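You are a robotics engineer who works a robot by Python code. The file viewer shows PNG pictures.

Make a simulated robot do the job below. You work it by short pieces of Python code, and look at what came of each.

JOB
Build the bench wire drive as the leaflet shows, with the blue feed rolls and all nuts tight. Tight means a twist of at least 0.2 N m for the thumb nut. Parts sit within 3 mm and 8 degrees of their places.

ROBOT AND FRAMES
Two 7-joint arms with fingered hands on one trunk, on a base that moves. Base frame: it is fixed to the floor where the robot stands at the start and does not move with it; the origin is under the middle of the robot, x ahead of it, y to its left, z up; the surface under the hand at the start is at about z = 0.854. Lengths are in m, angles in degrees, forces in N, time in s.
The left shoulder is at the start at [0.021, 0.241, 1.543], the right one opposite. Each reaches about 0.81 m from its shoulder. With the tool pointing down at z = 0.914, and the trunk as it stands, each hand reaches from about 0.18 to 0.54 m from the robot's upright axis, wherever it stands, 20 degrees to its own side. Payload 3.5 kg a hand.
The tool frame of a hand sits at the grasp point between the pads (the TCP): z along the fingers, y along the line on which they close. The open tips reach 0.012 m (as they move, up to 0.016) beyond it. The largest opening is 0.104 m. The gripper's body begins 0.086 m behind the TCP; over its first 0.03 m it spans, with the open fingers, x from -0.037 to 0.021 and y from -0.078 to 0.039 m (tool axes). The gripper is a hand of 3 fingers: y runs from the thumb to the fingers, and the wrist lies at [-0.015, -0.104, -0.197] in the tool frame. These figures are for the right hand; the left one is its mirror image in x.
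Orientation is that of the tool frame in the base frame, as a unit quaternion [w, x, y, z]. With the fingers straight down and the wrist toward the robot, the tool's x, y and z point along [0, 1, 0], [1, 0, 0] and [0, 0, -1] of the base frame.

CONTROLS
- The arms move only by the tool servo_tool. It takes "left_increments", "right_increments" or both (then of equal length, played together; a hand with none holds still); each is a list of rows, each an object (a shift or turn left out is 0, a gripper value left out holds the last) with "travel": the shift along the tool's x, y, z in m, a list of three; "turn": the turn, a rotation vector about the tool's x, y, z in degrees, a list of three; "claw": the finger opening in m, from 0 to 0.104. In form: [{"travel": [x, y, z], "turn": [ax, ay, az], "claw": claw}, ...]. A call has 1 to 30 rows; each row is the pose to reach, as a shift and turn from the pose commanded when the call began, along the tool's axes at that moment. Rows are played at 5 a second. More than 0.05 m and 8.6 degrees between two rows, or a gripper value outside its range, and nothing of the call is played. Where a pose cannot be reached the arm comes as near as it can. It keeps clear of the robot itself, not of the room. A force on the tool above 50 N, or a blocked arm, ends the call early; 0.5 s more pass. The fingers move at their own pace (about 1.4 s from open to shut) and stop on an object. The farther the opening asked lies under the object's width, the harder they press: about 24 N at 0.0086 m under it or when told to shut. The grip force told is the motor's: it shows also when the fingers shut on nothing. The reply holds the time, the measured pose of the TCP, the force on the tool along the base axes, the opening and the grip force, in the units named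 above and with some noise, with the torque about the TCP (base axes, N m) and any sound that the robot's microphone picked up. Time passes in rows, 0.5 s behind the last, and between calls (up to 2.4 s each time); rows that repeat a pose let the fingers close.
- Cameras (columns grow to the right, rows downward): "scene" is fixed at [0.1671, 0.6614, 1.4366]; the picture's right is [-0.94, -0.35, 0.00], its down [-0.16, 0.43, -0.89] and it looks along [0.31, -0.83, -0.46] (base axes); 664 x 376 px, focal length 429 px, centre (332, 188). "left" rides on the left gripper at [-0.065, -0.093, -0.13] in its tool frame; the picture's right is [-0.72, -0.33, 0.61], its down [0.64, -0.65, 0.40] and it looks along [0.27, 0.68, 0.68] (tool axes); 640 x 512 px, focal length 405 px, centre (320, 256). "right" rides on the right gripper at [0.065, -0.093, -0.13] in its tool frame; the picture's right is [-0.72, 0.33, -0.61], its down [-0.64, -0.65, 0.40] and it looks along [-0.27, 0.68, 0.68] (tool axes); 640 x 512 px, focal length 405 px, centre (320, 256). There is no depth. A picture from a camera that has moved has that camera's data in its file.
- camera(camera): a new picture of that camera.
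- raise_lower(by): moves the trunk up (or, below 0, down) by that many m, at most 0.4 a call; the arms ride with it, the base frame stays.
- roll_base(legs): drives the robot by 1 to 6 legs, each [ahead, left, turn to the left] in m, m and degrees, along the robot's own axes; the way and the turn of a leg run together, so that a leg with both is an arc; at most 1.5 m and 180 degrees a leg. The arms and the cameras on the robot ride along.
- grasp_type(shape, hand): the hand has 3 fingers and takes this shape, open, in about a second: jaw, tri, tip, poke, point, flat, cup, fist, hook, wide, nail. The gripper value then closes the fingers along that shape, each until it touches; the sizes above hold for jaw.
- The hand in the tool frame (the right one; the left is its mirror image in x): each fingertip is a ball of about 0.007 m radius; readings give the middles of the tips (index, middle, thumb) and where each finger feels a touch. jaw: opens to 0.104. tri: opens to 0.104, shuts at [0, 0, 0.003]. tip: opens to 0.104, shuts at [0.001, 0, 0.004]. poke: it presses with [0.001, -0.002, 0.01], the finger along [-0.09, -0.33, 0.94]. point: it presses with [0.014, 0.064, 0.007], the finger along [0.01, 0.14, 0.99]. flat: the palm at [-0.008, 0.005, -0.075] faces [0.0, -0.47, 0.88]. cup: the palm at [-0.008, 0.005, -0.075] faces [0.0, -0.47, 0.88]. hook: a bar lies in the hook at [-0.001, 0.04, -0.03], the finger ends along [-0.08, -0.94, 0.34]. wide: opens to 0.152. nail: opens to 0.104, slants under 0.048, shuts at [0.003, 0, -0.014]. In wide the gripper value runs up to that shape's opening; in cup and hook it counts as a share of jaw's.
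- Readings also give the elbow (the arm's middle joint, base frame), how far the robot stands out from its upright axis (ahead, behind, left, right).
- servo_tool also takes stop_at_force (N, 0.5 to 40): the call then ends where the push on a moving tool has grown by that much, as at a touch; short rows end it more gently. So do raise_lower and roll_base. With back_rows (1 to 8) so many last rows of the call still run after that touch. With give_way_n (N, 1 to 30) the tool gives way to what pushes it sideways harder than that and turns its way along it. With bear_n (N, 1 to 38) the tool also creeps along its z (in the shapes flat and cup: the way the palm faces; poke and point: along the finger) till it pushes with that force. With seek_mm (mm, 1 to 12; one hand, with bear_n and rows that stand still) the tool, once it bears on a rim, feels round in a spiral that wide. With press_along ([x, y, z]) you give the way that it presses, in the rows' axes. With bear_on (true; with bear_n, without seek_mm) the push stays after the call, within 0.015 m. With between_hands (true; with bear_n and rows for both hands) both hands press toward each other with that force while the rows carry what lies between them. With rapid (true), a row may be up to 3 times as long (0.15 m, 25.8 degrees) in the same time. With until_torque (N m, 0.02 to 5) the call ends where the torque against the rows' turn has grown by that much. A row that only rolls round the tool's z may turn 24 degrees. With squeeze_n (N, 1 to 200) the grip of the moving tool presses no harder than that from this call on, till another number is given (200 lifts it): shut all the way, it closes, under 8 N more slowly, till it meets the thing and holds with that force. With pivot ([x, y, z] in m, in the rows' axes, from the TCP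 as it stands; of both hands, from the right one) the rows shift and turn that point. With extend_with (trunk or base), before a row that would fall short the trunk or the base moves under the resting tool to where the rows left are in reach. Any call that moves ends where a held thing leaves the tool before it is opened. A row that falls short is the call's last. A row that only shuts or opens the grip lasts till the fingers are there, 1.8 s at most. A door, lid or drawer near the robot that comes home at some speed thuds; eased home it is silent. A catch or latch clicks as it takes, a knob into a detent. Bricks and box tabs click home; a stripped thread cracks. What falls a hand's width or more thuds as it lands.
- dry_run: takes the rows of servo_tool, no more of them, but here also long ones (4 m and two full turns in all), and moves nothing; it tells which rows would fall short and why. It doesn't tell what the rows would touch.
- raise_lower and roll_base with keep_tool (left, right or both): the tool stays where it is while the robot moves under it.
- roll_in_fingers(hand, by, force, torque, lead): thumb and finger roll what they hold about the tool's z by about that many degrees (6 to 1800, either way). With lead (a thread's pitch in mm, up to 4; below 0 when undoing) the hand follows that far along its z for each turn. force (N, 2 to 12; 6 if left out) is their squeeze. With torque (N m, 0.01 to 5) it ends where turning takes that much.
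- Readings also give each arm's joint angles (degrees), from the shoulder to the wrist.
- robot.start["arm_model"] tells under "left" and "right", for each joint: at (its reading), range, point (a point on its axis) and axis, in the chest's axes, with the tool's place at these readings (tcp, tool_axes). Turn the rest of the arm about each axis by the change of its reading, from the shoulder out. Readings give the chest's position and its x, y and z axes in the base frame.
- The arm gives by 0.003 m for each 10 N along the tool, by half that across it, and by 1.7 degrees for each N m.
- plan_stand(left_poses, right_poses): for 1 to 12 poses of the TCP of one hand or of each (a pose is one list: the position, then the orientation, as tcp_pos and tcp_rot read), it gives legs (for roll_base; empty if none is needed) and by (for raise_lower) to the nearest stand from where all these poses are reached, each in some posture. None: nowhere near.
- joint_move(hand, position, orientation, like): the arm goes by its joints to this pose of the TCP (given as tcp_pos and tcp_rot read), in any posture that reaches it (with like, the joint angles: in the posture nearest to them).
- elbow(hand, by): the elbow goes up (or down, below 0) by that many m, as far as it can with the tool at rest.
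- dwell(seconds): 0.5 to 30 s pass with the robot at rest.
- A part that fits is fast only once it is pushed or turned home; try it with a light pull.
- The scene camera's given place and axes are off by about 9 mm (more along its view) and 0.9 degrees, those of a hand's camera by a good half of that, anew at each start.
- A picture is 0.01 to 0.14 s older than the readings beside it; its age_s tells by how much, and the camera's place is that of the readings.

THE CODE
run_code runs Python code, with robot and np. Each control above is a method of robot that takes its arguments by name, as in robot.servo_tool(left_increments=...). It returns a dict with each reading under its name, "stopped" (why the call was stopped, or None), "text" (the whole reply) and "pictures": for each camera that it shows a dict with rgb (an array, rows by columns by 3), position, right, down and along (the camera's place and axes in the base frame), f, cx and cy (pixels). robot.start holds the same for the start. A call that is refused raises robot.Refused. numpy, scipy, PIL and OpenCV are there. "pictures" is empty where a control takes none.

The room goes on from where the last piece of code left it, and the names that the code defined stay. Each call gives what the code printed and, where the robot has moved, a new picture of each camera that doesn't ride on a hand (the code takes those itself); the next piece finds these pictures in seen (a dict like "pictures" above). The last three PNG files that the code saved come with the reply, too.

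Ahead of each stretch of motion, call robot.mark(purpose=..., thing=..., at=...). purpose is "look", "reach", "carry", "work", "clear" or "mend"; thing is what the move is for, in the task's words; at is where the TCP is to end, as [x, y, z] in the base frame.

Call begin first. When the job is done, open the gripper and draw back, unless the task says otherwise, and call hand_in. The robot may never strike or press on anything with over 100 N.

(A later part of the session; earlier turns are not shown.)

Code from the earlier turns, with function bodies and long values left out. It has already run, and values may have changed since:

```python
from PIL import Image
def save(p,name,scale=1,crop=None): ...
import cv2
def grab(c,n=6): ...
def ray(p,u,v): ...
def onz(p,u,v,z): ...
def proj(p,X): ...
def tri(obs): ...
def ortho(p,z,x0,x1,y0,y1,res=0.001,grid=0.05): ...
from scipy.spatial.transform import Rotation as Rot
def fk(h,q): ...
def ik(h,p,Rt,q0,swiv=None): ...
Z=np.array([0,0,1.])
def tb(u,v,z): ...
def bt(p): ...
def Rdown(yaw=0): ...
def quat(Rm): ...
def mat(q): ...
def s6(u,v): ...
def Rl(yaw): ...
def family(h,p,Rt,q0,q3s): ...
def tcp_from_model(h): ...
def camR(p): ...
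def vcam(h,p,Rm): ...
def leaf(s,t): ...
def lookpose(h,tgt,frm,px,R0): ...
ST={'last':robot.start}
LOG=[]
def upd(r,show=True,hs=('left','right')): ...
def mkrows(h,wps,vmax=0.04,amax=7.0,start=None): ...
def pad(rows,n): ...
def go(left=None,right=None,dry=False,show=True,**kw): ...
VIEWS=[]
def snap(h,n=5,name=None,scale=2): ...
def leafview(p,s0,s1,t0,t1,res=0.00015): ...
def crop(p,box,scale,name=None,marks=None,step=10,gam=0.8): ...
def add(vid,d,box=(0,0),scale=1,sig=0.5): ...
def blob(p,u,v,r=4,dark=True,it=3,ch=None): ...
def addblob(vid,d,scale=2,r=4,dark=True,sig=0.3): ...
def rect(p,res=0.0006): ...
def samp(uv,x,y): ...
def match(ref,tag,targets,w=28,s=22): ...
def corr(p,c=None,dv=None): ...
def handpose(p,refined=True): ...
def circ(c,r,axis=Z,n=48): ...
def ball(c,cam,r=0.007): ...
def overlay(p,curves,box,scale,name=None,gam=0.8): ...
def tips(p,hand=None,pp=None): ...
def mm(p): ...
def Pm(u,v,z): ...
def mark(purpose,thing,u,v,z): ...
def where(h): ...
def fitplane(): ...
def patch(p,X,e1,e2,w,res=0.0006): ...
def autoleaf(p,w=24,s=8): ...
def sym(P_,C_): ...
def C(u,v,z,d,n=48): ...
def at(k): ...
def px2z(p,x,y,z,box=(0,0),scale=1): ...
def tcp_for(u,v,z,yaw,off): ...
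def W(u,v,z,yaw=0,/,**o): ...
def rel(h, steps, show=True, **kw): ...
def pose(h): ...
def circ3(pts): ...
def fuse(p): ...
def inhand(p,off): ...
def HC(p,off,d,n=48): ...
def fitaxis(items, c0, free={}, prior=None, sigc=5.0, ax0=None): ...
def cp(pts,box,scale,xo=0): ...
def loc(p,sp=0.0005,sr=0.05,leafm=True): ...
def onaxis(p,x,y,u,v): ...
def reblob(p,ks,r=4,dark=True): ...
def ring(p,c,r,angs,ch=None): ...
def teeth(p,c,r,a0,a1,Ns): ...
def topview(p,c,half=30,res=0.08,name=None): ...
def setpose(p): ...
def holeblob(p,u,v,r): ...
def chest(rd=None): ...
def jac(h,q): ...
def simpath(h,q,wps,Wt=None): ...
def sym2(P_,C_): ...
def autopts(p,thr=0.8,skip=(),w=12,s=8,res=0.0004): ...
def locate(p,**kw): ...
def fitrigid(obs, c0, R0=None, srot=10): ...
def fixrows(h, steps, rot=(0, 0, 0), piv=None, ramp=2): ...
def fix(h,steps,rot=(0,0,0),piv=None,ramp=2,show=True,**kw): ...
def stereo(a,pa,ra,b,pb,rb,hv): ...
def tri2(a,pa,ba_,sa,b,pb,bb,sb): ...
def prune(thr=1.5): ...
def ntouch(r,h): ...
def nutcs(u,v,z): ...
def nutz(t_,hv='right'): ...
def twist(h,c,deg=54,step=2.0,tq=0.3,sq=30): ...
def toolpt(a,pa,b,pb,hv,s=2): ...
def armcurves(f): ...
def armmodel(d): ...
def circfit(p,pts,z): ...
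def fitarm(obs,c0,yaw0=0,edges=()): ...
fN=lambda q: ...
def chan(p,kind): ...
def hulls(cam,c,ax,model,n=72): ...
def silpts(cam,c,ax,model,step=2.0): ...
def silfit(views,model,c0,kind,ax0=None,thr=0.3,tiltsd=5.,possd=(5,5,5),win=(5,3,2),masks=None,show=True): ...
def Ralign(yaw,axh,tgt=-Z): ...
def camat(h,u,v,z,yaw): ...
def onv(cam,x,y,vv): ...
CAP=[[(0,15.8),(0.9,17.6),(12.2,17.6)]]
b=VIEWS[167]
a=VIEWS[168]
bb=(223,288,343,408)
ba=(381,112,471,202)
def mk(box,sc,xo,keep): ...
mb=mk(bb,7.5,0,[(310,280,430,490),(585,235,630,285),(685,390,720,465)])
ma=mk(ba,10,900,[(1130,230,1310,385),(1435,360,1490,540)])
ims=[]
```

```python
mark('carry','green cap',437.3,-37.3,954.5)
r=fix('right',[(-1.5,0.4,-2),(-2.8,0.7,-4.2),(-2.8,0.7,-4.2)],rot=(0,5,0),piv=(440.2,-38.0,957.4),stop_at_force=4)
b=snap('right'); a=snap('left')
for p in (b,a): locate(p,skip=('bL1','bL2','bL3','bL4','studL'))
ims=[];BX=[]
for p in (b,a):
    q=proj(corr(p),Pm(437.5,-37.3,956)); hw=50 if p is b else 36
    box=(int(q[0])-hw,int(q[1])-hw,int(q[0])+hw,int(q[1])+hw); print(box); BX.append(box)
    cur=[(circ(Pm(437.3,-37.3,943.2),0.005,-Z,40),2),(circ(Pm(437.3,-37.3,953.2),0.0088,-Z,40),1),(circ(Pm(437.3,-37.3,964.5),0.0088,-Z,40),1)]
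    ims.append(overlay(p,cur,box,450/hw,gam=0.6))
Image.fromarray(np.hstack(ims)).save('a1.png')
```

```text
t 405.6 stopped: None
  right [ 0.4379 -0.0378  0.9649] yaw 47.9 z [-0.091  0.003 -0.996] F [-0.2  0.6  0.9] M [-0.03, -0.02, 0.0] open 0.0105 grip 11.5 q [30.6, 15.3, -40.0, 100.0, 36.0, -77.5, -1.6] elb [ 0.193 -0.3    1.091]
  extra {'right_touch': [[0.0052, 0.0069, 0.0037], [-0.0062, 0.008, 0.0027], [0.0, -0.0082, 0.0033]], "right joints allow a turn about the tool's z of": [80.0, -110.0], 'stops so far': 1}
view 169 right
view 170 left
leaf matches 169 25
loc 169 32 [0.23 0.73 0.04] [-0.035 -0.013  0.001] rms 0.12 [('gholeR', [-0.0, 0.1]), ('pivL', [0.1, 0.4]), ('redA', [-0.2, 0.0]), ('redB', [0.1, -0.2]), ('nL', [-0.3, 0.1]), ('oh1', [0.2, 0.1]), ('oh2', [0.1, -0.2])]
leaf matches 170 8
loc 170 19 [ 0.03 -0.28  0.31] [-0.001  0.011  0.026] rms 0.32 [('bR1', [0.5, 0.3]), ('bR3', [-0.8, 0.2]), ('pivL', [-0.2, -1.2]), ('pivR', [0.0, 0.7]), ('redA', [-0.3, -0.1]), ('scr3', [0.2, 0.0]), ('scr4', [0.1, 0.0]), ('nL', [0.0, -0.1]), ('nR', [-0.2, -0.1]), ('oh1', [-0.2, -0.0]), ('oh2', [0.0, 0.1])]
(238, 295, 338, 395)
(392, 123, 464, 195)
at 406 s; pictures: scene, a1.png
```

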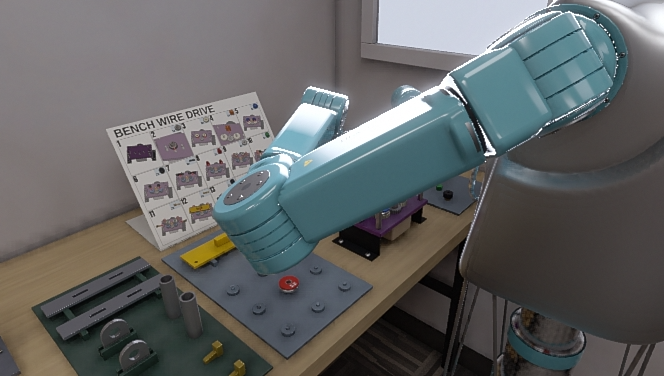

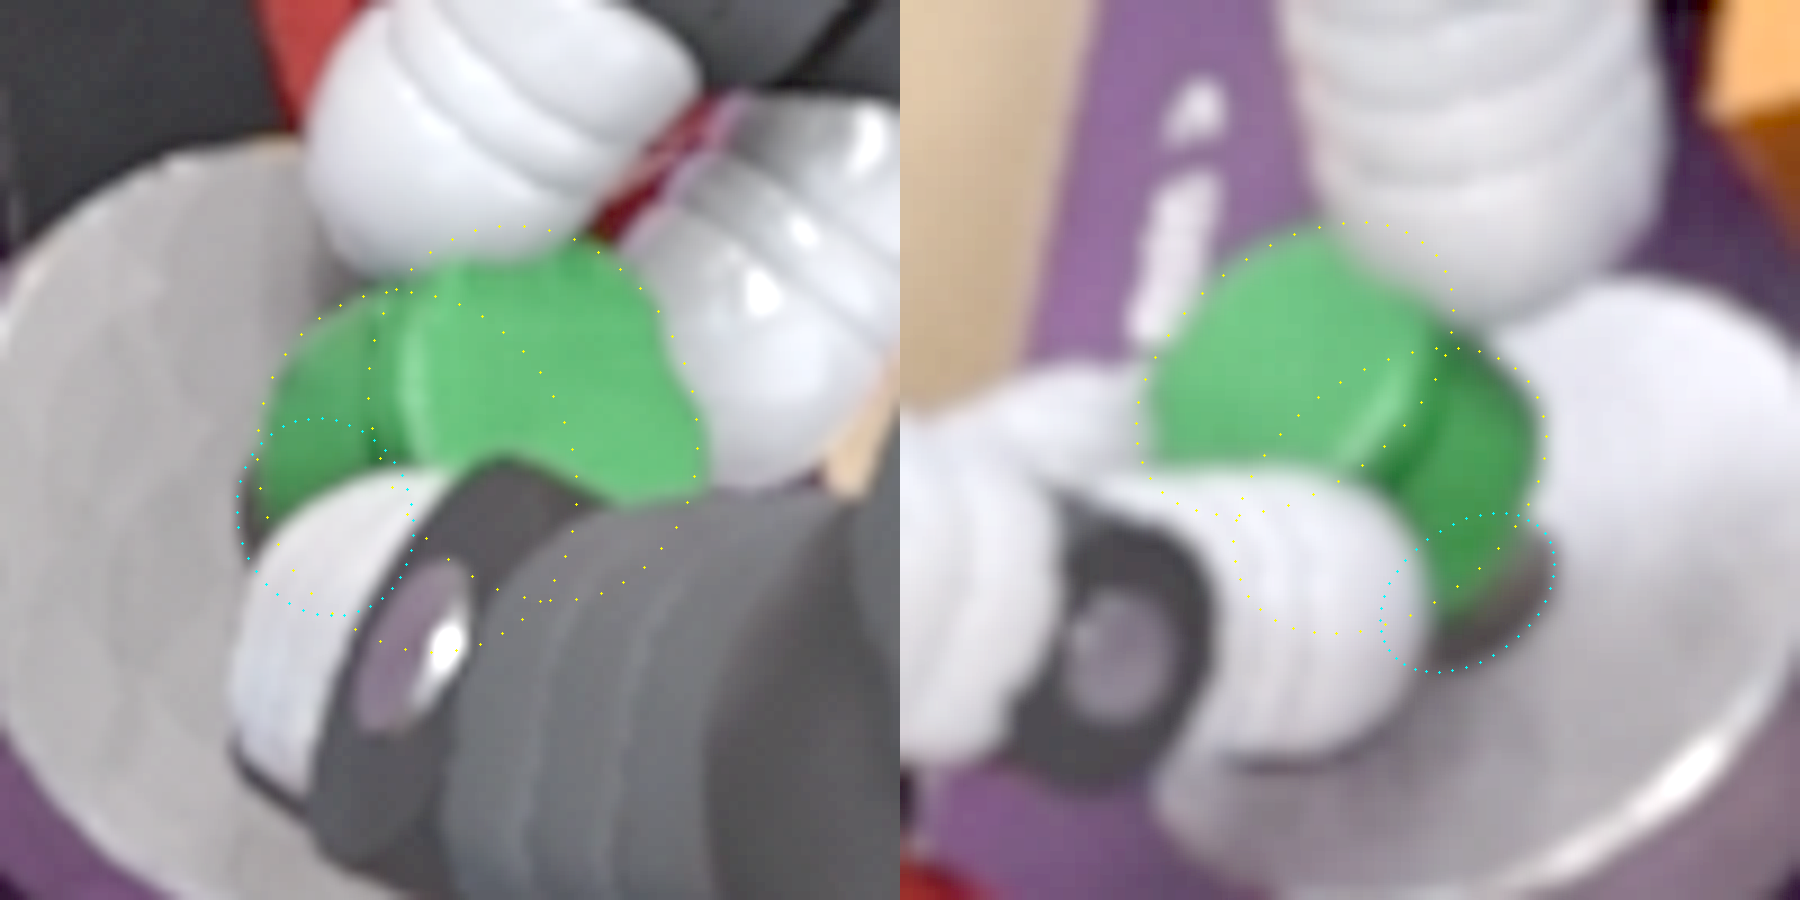

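```python
mb=mk(BX[0],9,0,[(240,280,390,520),(580,225,630,260),(690,410,720,485)])
ma=mk(BX[1],12.5,900,[(1170,210,1330,350),(1470,340,1560,600)])
c,ax=silfit([b,a],CAP,(437.3,-37.3,965.3),'green',tiltsd=5.,masks=[mb,ma],win=(3,2))
```

```text
top [437.65 -37.16 964.5 ] end [438.41 -37.47 952.33] axis [ 0.062 -0.025 -0.998] sd [0.52 0.41 0.35 2.84 2.3 ] grow [0.62 0.12] n [23, 20] med res 0.24
at 406 s; pictures: a.png
```

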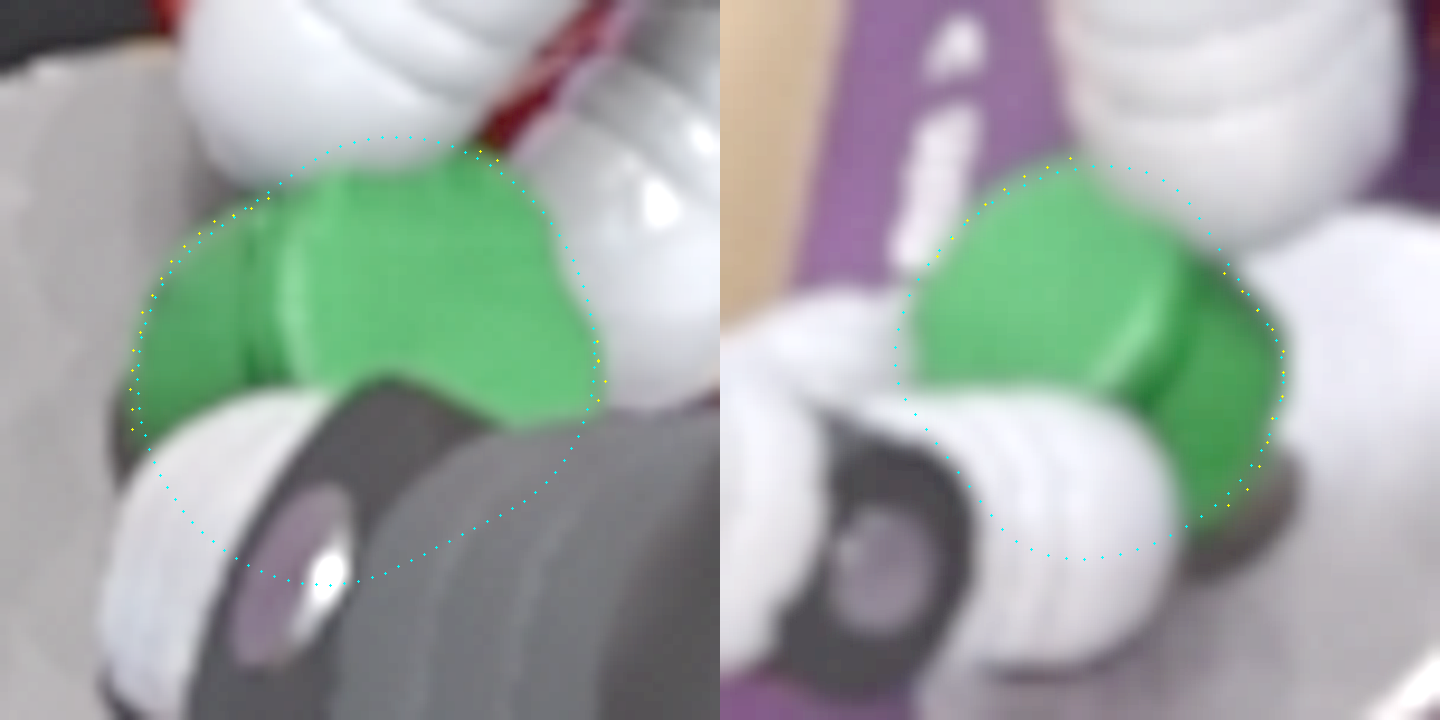

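```python
mark('work','green cap',437.2,-37.6,954.5)
r=rel('right',[(-0.7,0.1,-1),(-0.7,0.1,-3),(-0.7,0.1,-5),(-0.7,0.1,-7),(-0.7,0.1,-9),(-0.7,0.1,-10.5),(-0.7,0.1,-11.5)],stop_at_force=5)
b=snap('right'); a=snap('left')
for p in (b,a): locate(p,skip=('bL1','bL2','bL3','bL4','studL'))
def capshow(b,a,u,v,zb,name='a1.png'):
    ims=[];BX=[]
    for p in (b,a):
        cam=corr(p); X=Pm(u,v,zb+5); q=proj(cam,X); hw=int(405*0.024/((X-cam['position'])@cam['along']))
        box=(int(q[0])-hw,int(q[1])-hw,int(q[0])+hw,int(q[1])+hw); BX.append(box)
        cur=[(circ(Pm(u,v,943.2),0.005,-Z,40),2),(circ(Pm(u,v,zb),0.0088,-Z,40),1),(circ(Pm(u,v,zb+11.3),0.0088,-Z,40),1)]
        ims.append(cv2.resize(overlay(p,cur,box,800/(2*hw),gam=0.6),(800,800)))
    Image.fromarray(np.hstack(ims)).save(name); print(BX); return BX
BX=capshow(b,a,437.3,-37.3,943.2)
```

```text
t 407.6 stopped: stopped in row 7 (right hand): the force on the tool changed by as much as was asked; the commanded pose now lies on the row's line, as far along as the tool got
  right [ 0.4364 -0.0371  0.9577] yaw 47.9 z [-0.082  0.006 -0.997] F [-0.6 -1.2  1.4] M [0.02, -0.05, 0.0] open 0.0108 grip 11.8 q [29.8, 15.5, -40.1, 99.6, 35.6, -75.9, -2.0] elb [ 0.191 -0.305  1.089]
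  extra {'right_touch': [[0.0052, 0.0057, 0.0028], [-0.0058, 0.0064, 0.0037], [0.0002, -0.0094, 0.0028]], "right joints allow a turn about the tool's z of": [80.0, -110.0], 'stops so far': 1, 'stopped in row 7 (right hand)': "the force on the tool changed by as much as was asked; the commanded pose now lies on the row's line, as far along as the tool got"}
view 171 right
view 172 left
leaf matches 171 25
loc 171 32 [-0.45  0.45 -0.09] [-0.016 -0.038  0.082] rms 0.15 [('gholeR', [0.1, -0.2]), ('pivL', [-0.6, 0.5]), ('redA', [-0.2, 0.0]), ('redB', [0.1, -0.2]), ('nL', [-0.2, 0.1]), ('oh1', [0.1, 0.1]), ('oh2', [0.1, -0.3])]
leaf matches 172 8
loc 172 19 [-0.03 -0.26  0.32] [0.006 0.017 0.016] rms 0.34 [('bR1', [0.5, 0.5]), ('bR3', [-0.6, 0.0]), ('pivL', [-0.2, -1.2]), ('pivR', [0.4, 0.9]), ('redA', [-0.2, -0.1]), ('scr3', [0.2, 0.1]), ('scr4', [0.1, 0.1]), ('nL', [-0.0, -0.2]), ('nR', [-0.0, 0.0]), ('oh1', [-0.1, -0.0]), ('oh2', [0.2, 0.1])]
[(232, 290, 342, 400), (399, 131, 469, 201)]
at 408 s; pictures: scene, a1.png
```

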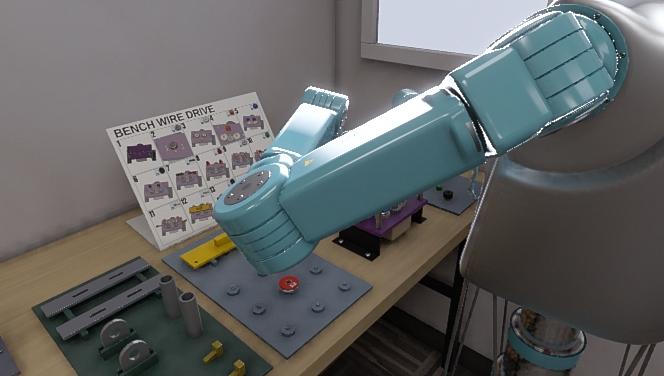

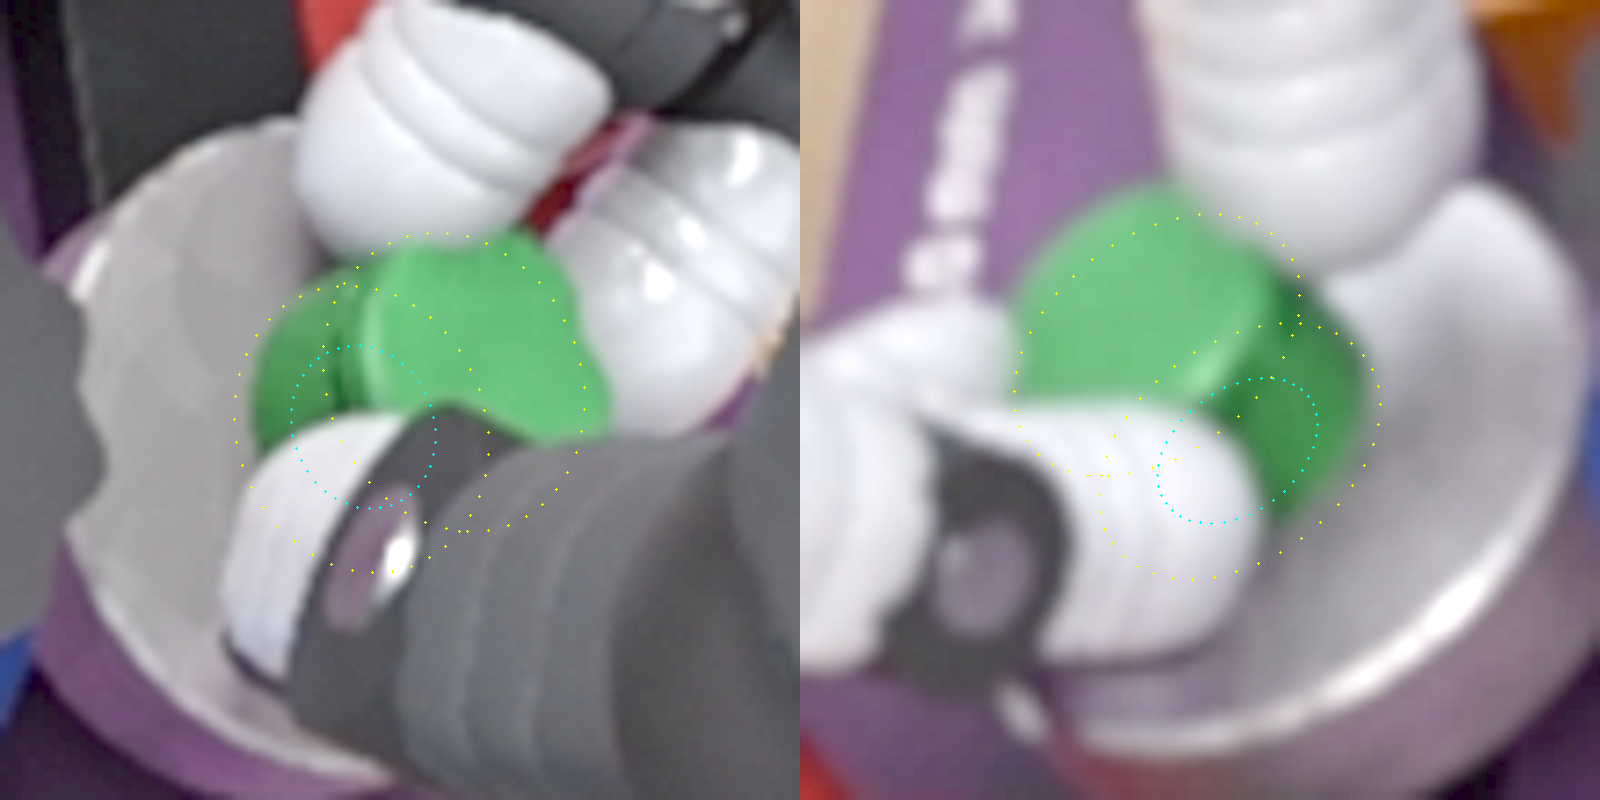

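```python
r=rel('right',[(0,0,-2),(0,0,-4),(0,0,-5.5),(0,0,-7),(0,0,-8.5)],stop_at_force=12)
print(r.get('heard'))
b=snap('right'); a=snap('left')
for p in (b,a): locate(p,skip=('bL1','bL2','bL3','bL4','studL'))
BX=capshow(b,a,437.3,-37.3,943.2)
```

```text
t 408.8 stopped: None
  right [ 0.4374 -0.0365  0.9563] yaw 47.6 z [-0.075  0.011 -0.997] F [-1.3 -3.9 12.1] M [0.08, -0.45, -0.09] open 0.0114 grip 12.0 q [29.5, 15.5, -40.2, 99.4, 35.3, -75.0, -2.1] elb [ 0.191 -0.306  1.086]
  extra {'right_touch': [[0.0048, 0.006, 0.003], [-0.0066, 0.03, -0.0028], [-0.0001, -0.0092, 0.0028]], "right joints allow a turn about the tool's z of": [70.0, -100.0], 'heard': 'snap', 'stops so far': 1}
snap
view 173 right
view 174 left
leaf matches 173 25
loc 173 32 [ 0.11  1.07 -0.37] [-0.03  -0.071 -0.01 ] rms 0.14 [('gholeR', [-0.0, 0.0]), ('pivL', [-0.5, 0.4]), ('redA', [-0.2, 0.0]), ('redB', [0.2, -0.2]), ('nL', [-0.1, 0.0]), ('oh1', [0.2, 0.2]), ('oh2', [0.1, -0.2])]
leaf matches 174 8
loc 174 19 [ 0.39 -0.15  0.  ] [-0.016 -0.002  0.024] rms 0.30 [('bR1', [0.6, 0.6]), ('bR3', [-0.6, 0.2]), ('pivL', [-0.2, -1.0]), ('pivR', [-0.2, 0.5]), ('redA', [-0.0, 0.1]), ('scr3', [0.1, 0.0]), ('scr4', [0.1, 0.1]), ('nL', [0.1, -0.2]), ('nR', [-0.0, 0.1]), ('oh1', [0.0, -0.1]), ('oh2', [0.2, 0.1])]
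[(233, 291, 343, 401), (398, 131, 468, 201)]
at 409 s; pictures: scene, a1.png
```

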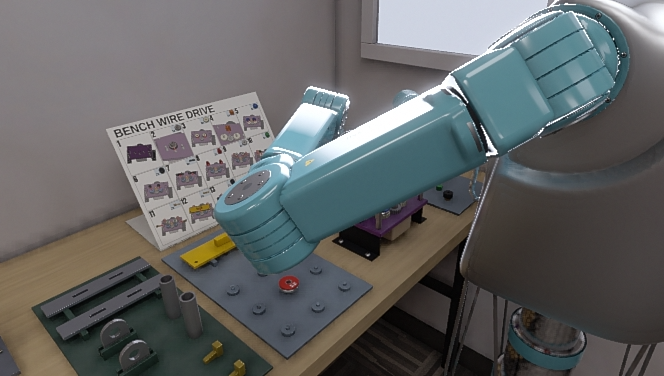

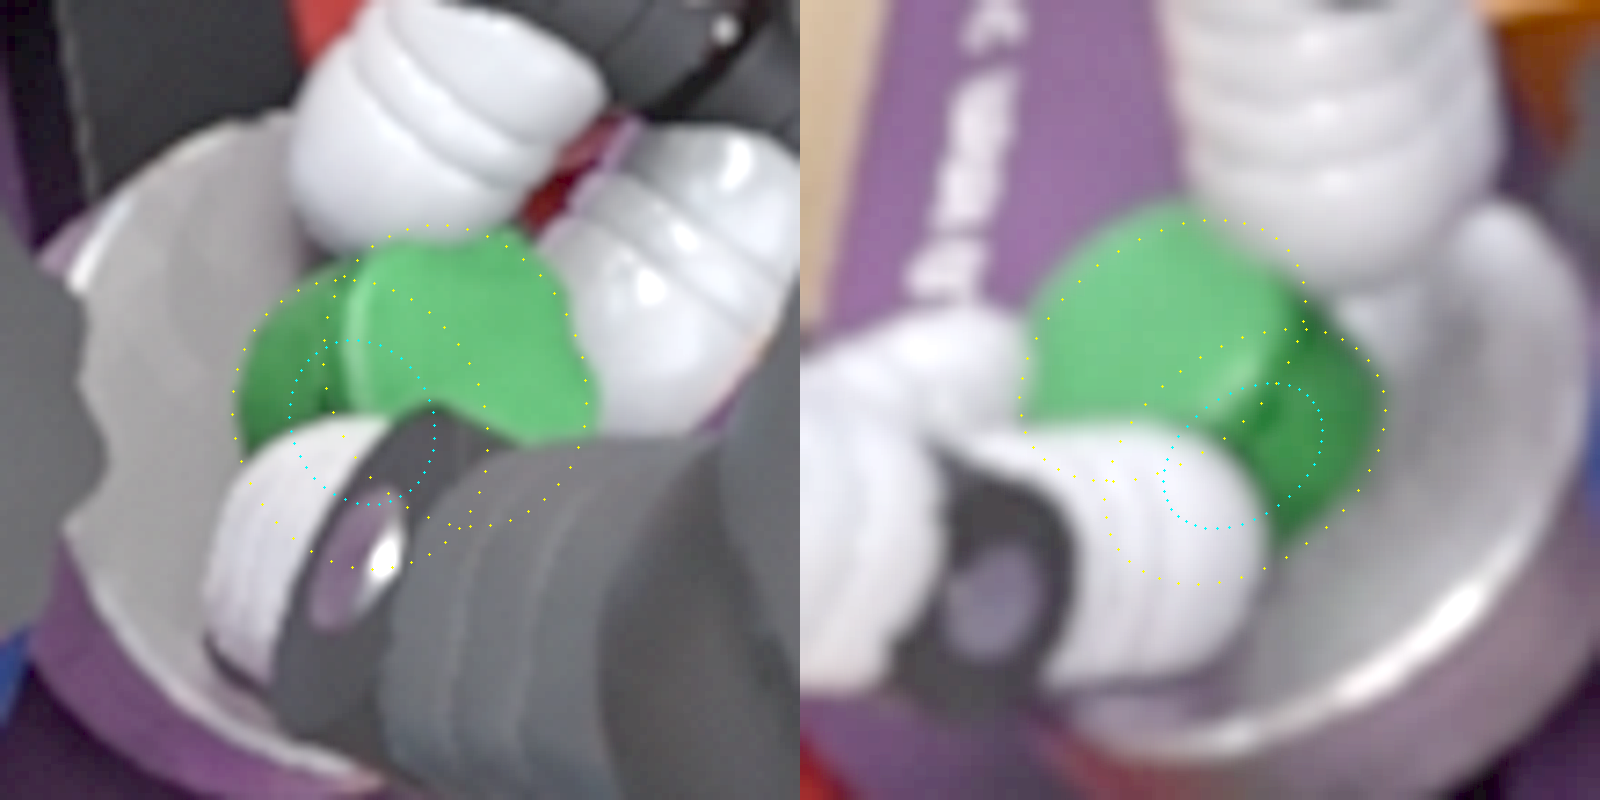

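```python
r=rel('right',[(0,0,3),(0,0,6),(0,0,8),(0,0,9.3),(0,0,9.3),(0,0,9.3)])
```

```text
t 410.1 stopped: None
  right [ 0.4376 -0.0375  0.9563] yaw 47.6 z [-0.089  0.001 -0.996] F [-0.1  0.2 -1.6] M [0.01, -0.06, -0.08] open 0.0103 grip 12.0 q [30.0, 15.4, -40.3, 99.5, 35.5, -76.3, -1.8] elb [ 0.19  -0.304  1.088]
  extra {'left_mean force': [0.3, -0.26, -0.39], 'right_mean force': [-0.09, 0.76, -1.96], 'right_touch': [[0.0058, 0.0062, 0.0034], [-0.0065, 0.0071, 0.0054], [0.0002, -0.0094, 0.0023]], "right joints allow a turn about the tool's z of": [80.0, -110.0], 'stops so far': 1}
at 410 s; pictures: scene
```

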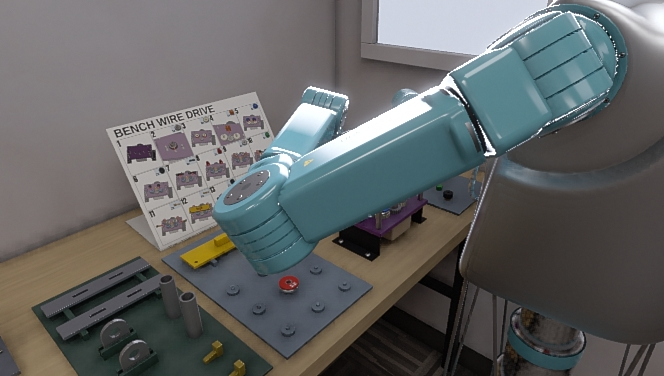

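```python
print(Rot.from_matrix(VIEWS[165]['tcp'][1]).as_euler('xyz',degrees=True), VIEWS[165]['read'].get('right_elbow'))
print([k for k in LOG[-1]])
```

```text
[-179.8354   -0.0889   59.6317] [-0.041, -0.4073, 1.0902]
['stopped', 'text', 'clock', 'left_tcp_pos', 'left_tcp_rot', 'left_force', 'left_mean force', 'left_wrist_torque', 'left_opening', 'left_finger_force', 'left_shape', 'left_fingertips', 'left_joint angles', 'left_elbow', 'right_tcp_pos', 'right_tcp_rot', 'right_force', 'right_mean force', 'right_wrist_torque', 'right_opening', 'right_finger_force', 'right_shape', 'right_fingertips', 'right_touch', 'right_joint angles', 'right_elbow', "right joints allow a turn about the tool's z of", 'trunk travel left (down, up)', 'robot x, y, heading', 'stands out', 'chest position', 'chest axes', 'stops so far']
at 410 s; pictures: none, as the robot has not moved
```

```python
q=ST['last']['right_joint angles']
print(mm(np.array(VIEWS[165]['read']['right_elbow'])))
for yaw in (0,-10,-20):
    wps=[W(437.5,-37.5,1005,48),W(425,-150,1010,25),W(407,-300,985,yaw),W(405.8,-344,930,yaw),W(405.8,-344,872,yaw)]
    print(yaw,[ (o[0].tolist(),o[1].tolist()) for o in simpath('right',q,wps)][2:])
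```

```text
[ 104.2 -395.9 1090.2]
0 [([1.4, 38.8, -8.1, 124.9, 24.3, -78.0, 27.2], [58.4, -426.8, 1103.0]), ([-5.0, 40.7, -5.0, 114.8, 26.6, -63.6, 21.8], [32.7, -435.4, 1108.8]), ([-5.4, 36.7, -8.4, 105.2, 23.0, -54.1, 19.3], [28.9, -417.8, 1095.2])]
-10 [([2.3, 34.8, -9.4, 126.0, 15.6, -83.9, 35.4], [62.0, -409.1, 1090.6]), ([-4.4, 37.1, -5.8, 116.4, 17.6, -68.9, 32.0], [33.7, -420.6, 1097.1]), ([-5.3, 33.6, -8.7, 106.7, 13.4, -58.8, 31.0], [28.2, -404.0, 1085.9])]
-20 [([3.8, 30.8, -11.1, 126.2, 7.4, -90.1, 42.5], [68.4, -390.3, 1079.6]), ([-3.1, 33.6, -7.0, 117.1, 9.4, -74.9, 41.0], [38.1, -404.8, 1086.3]), ([-4.4, 30.6, -9.7, 107.4, 5.0, -64.4, 41.5], [31.0, -390.1, 1077.4])]
at 410 s; pictures: none, as the robot has not moved
```

```python
mark('clear','green cap',437.5,-37.5,1005)
r=rel('right',[(0,0,-1,0.018),(0,0,-1,0.018),(0,0,6),(0,0,20)],show=False)
mark('reach','green cap',405.8,-344,872)
r=go(right=[W(437.5,-42,1005,48),W(425,-150,1012,25,claw=0.028),W(408,-300,985,-15),W(405.8,-344,930,-15),W(405.8,-344,888,-15,v=0.02)])
b=snap('right'); a=snap('left')
locate(a,skip=('bL1','bL2','bL3','bL4','studL')); locate(b)
cA,axA=silfit([a],CAP,(437.3,-37.3,955.4),'green',tiltsd=1.,possd=(0.3,0.3,5))
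Image.open('a.png').save('a2.png')
save(b,'a3.png',1.5)
```

```text
t 415.1 stopped: None
  right [ 0.406  -0.3432  0.8878] yaw -14.8 z [-0.002  0.004 -1.   ] F [0.5 0.4 0.2] M [0.0, 0.04, 0.01] open 0.0278 grip 0.0 q [-4.9, 33.2, -8.4, 110.1, 10.7, -64.4, 36.3] elb [ 0.033 -0.402  1.084]
  extra {"right joints allow a turn about the tool's z of": [200.0, -210.0], 'stops so far': 1}
view 175 right
view 176 left
leaf matches 176 7
loc 176 19 [ 0.45  0.18 -0.01] [-0.007 -0.     0.032] rms 0.18 [('bR1', [0.4, 0.4]), ('bR3', [-0.4, -0.4]), ('pivL', [-0.1, -0.2]), ('pivR', [0.1, 0.5]), ('redA', [-0.1, -0.1]), ('scr3', [0.1, -0.0]), ('scr4', [0.1, 0.0]), ('tubeA', [-0.2, -0.0]), ('nL', [-0.0, 0.0]), ('nR', [-0.0, -0.0]), ('oh1', [-0.1, -0.0]), ('oh2', [0.1, -0.0])]
leaf matches 175 0
top [437.19 -39.65 953.31] end [437.71 -39.81 941.12] axis [ 0.043 -0.013 -0.999] sd [0.37 0.66 0.89 2.8  2.04] grow [0.14] n [47] med res 0.29
at 415 s; pictures: scene, a.png, a2.png, a3.png
```

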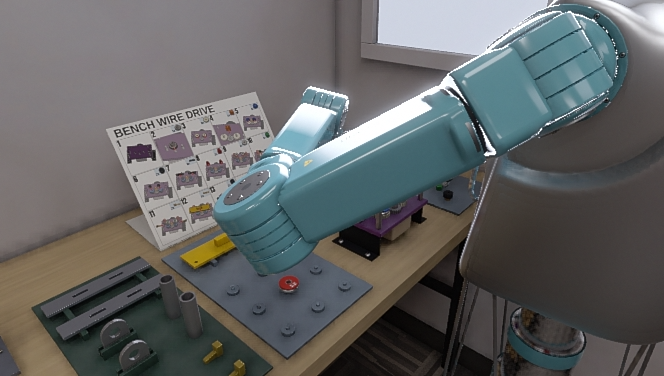

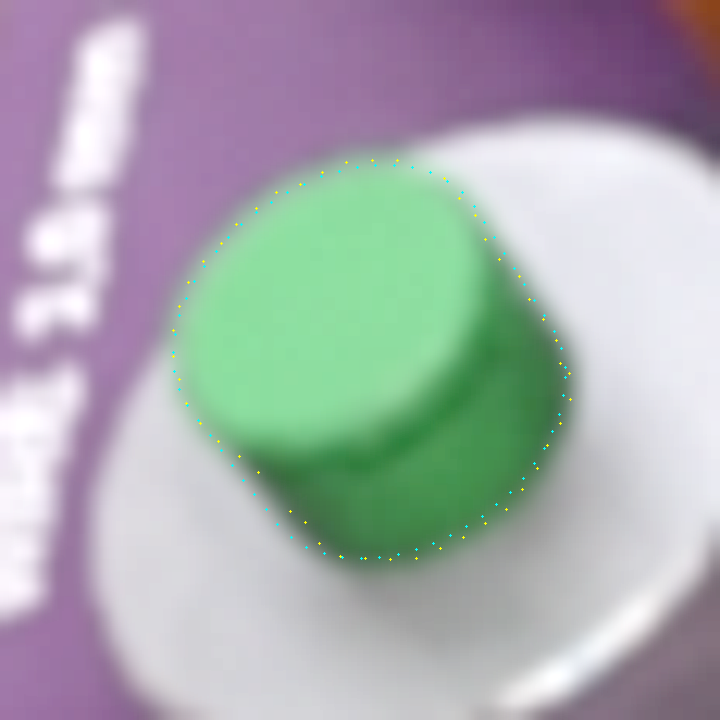

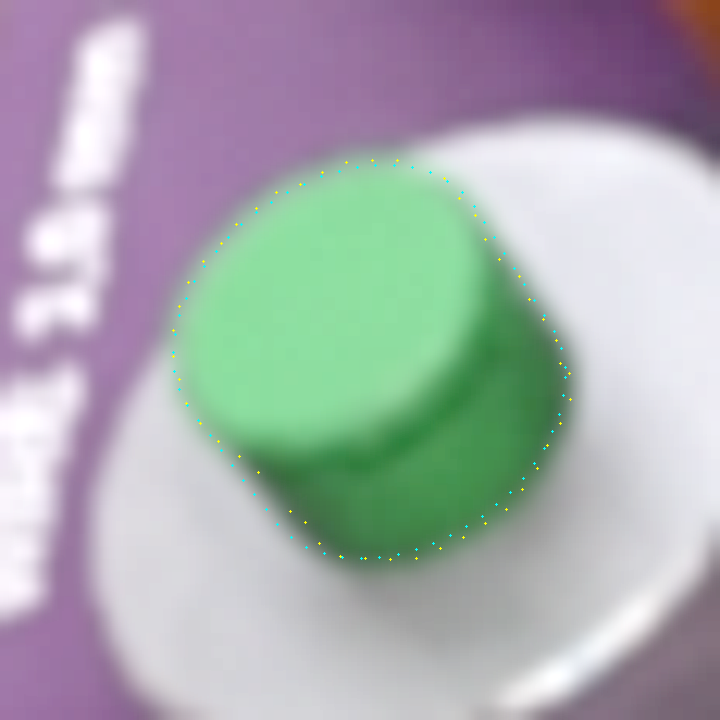

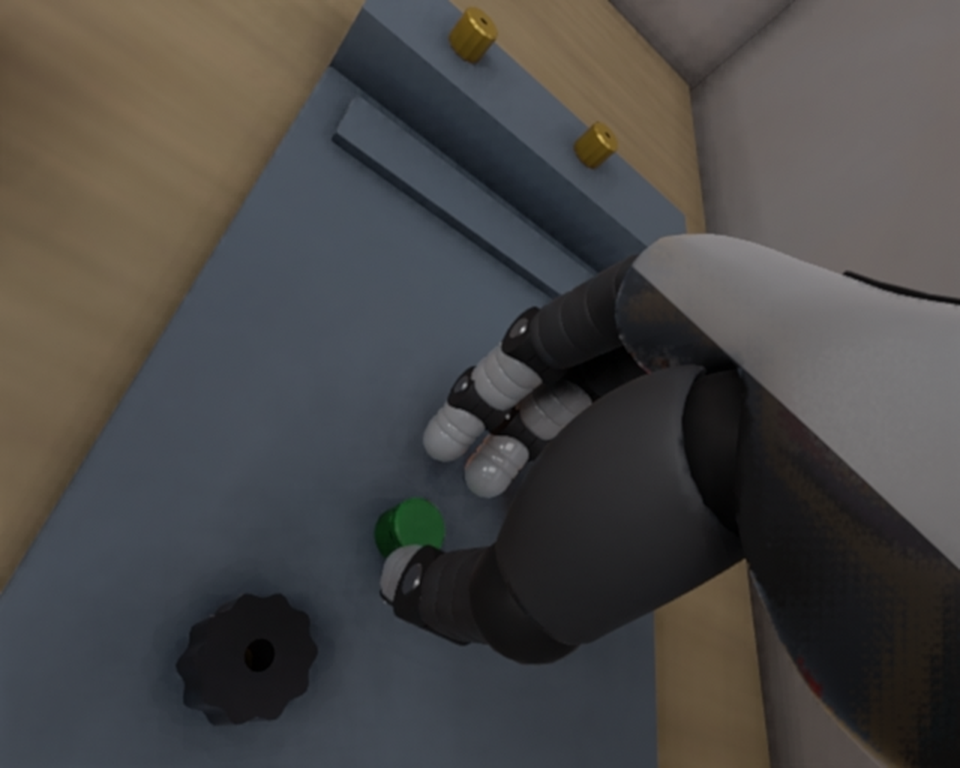

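```python
box=(380,100,500,220)
ims=[]
for p in (VIEWS[164],a):
    cur=[(circ(Pm(437.3,-37.3,943.2),0.005,-Z,40),2),(circ(Pm(437.3,-37.3,943.2),0.0088,-Z,40),1),(circ(Pm(437.3,-37.3,954.5),0.0088,-Z,40),1),(circ(Pm(437.3,-37.3,943.0),0.0198,-Z,90),3)]
    ims.append(overlay(p,cur,box,7,gam=0.7))
Image.fromarray(np.hstack(ims)).save('a1.png')
```

```text
at 415 s; pictures: a1.png
```

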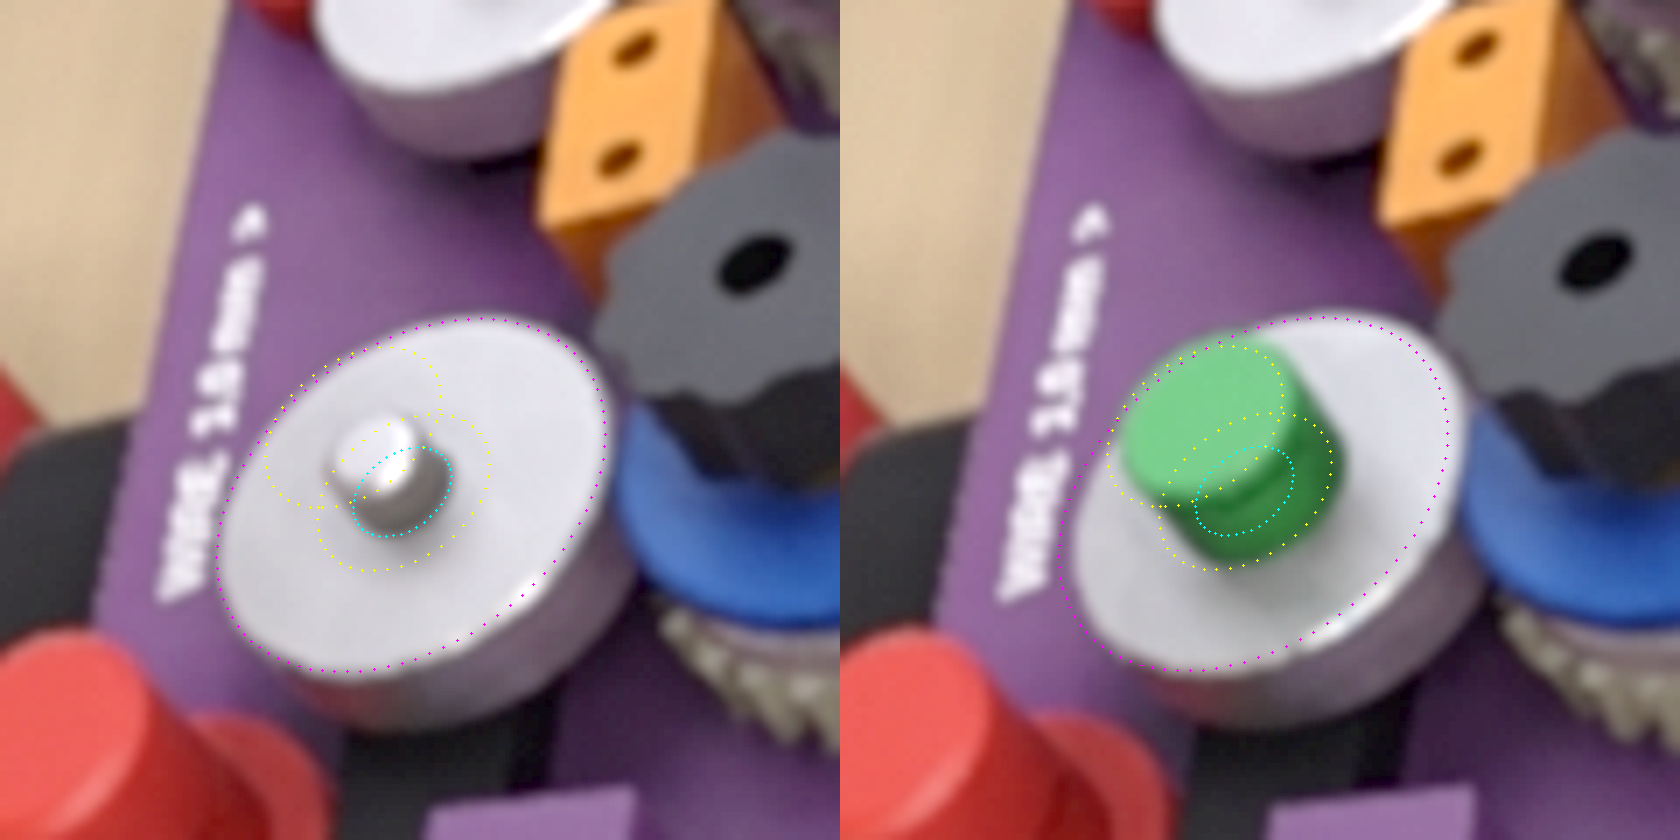

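```python
cB,axB=silfit([b],CAP,(405.8,-344,872.4),'green',tiltsd=0.2,possd=(5,5,0.15),win=(8,4,2),masks=[lambda q:q[1]>358])
t,Rm=handpose(b); print('tcp',mm(t),'cap in hand',(Rm.T@(cB-t)*1000).round(1))
```

```text
top [ 405.33 -343.4   872.41] end [ 405.32 -343.41  860.21] axis [-0.001 -0.001 -1.   ] sd [0.14 0.11 0.15 0.21 0.21] grow [0.11] n [39] med res 0.15
tcp [ 405.3 -342.   887.8] cap in hand [-1.4  0.5 15.4]
at 415 s; pictures: a.png
```

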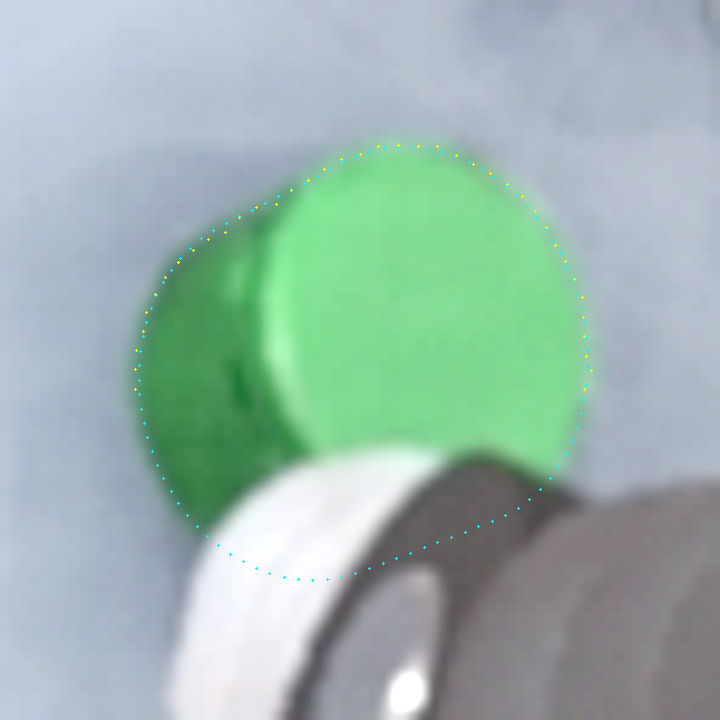

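```python
d=bt(Rm@np.array([-1.3,0.6,0]))
r=rel('right',[(d[0],d[1],-6),(d[0],d[1],-12),(d[0],d[1],-15.6),(d[0],d[1],-15.6,0.0),(d[0],d[1],-15.6,0.0),(d[0],d[1],-15.6,0.0)],squeeze_n=12)
b0=snap('right')
mark('carry','green cap',437.2,-109,954.5)
r=rel('right',[(0,0,5),(0,0,14),(0,0,28)])
b1=snap('right')
Image.fromarray(np.hstack([crop(p,(243,308,323,388),7.5,gam=0.6) for p in (b0,b1,VIEWS[167])])).save('a1.png')
```

```text
t 417.8 stopped: None
  right [ 0.4064 -0.3451  0.8733] yaw -14.8 z [-0.002  0.004 -1.   ] F [-0.9 -0.7 -0.5] M [-0.01, -0.01, 0.03] open 0.0102 grip 9.1 q [-4.9, 32.4, -9.0, 107.1, 9.8, -61.4, 36.0] elb [ 0.034 -0.4    1.083]
  extra {'left_mean force': [-0.26, 0.04, 0.06], 'right_mean force': [0.18, -0.02, -0.03], 'right_touch': [[0.0059, 0.007, 0.0039], [-0.0058, 0.0073, 0.0043], [0.0004, -0.0094, 0.004]], "right joints allow a turn about the tool's z of": [190.0, -210.0], 'stops so far': 1}
view 177 right
t 419.0 stopped: None
  right [ 0.4052 -0.3448  0.9014] yaw -14.8 z [-0.002  0.004 -1.   ] F [ 0.  -0.9 -0.1] M [-0.02, -0.02, 0.0] open 0.0101 grip 12.1 q [-4.7, 33.9, -7.5, 112.1, 11.8, -66.5, 36.1] elb [ 0.032 -0.402  1.089]
  extra {'right_touch': [[0.0063, 0.0076, 0.0045], [-0.0052, 0.0079, 0.0043], [-0.001, -0.0076, 0.0025]], "right joints allow a turn about the tool's z of": [200.0, -210.0], 'stops so far': 1}
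view 178 right
at 419 s; pictures: scene, a1.png
```

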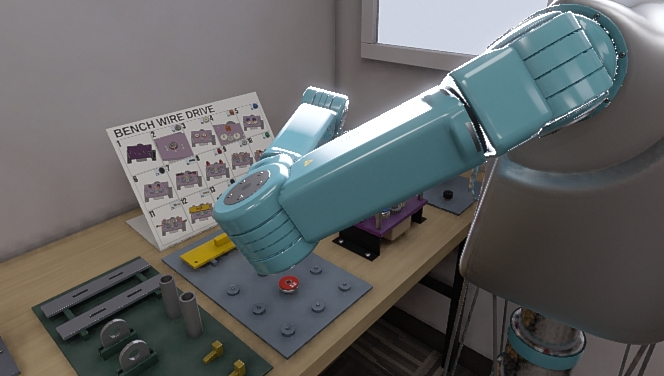

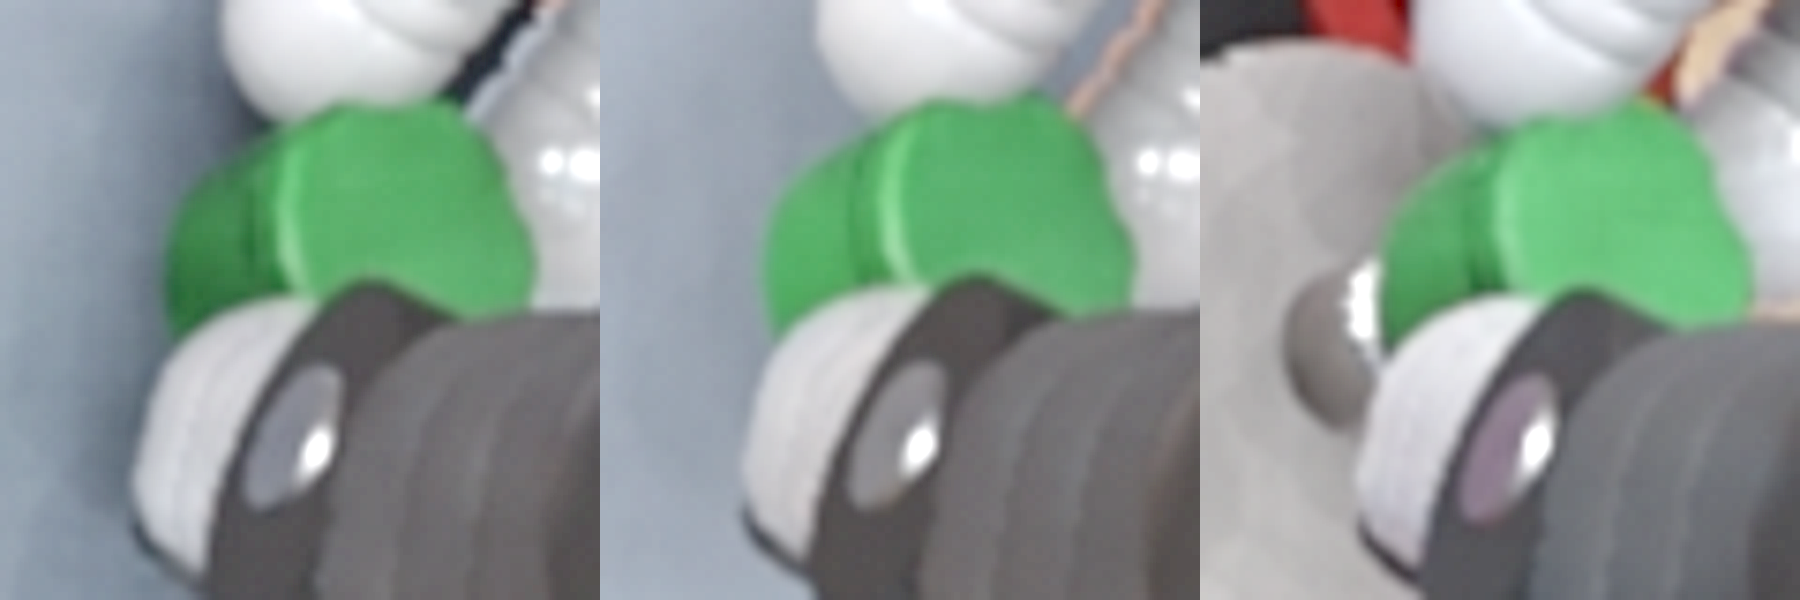

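```python
r=go(right=[W(408,-335,985,-12),W(425,-230,1012,15),W(437.2,-120,1008,46),W(437.2,-109,990,48),W(437.2,-109,967,48,v=0.015)])
b=snap('right'); a=snap('left')
for p in (b,a): locate(p,skip=('bL1','bL2','bL3','bL4','studL'))
BX=capshow(b,a,437.2,-109,954.5)
```

```text
t 422.3 stopped: None
  right [ 0.438  -0.1095  0.9664] yaw 48.0 z [-0.007 -0.003 -1.   ] F [-0.3 -0.5  0.3] M [0.01, -0.01, 0.04] open 0.0093 grip 12.4 q [25.7, 27.0, -35.2, 107.4, 41.0, -72.3, -6.5] elb [ 0.164 -0.364  1.096]
  extra {'right_touch': [[0.006, 0.0069, 0.0043], [-0.0046, 0.0081, 0.0041], [0.0004, -0.0086, 0.0038]], "right joints allow a turn about the tool's z of": [100.0, -180.0], 'stops so far': 1}
view 179 right
view 180 left
leaf matches 179 34
loc 179 44 [0.33 0.63 0.1 ] [-0.03   0.069  0.042] rms 0.24 [('bR1', [-0.8, -0.2]), ('bR2', [1.2, 0.9]), ('gholeR', [0.1, -0.1]), ('pivL', [-0.2, -0.4]), ('pivR', [0.5, -0.8]), ('redA', [0.0, 0.1]), ('nL', [0.0, 0.1]), ('nR', [-0.2, -0.0]), ('oh1', [0.1, 0.1]), ('oh2', [-0.2, -0.0])]
leaf matches 180 7
loc 180 16 [ 0.39  0.16 -0.18] [-0.009 -0.015  0.061] rms 0.18 [('bR1', [0.5, 0.6]), ('pivL', [0.1, -0.4]), ('redA', [0.0, 0.0]), ('scr3', [-0.0, -0.1]), ('scr4', [0.1, -0.1]), ('nL', [-0.1, 0.3]), ('nR', [0.0, -0.1]), ('oh1', [0.0, -0.0]), ('oh2', [0.1, 0.1])]
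[(230, 286, 342, 398), (407, 39, 473, 105)]
at 422 s; pictures: scene, a1.png
```

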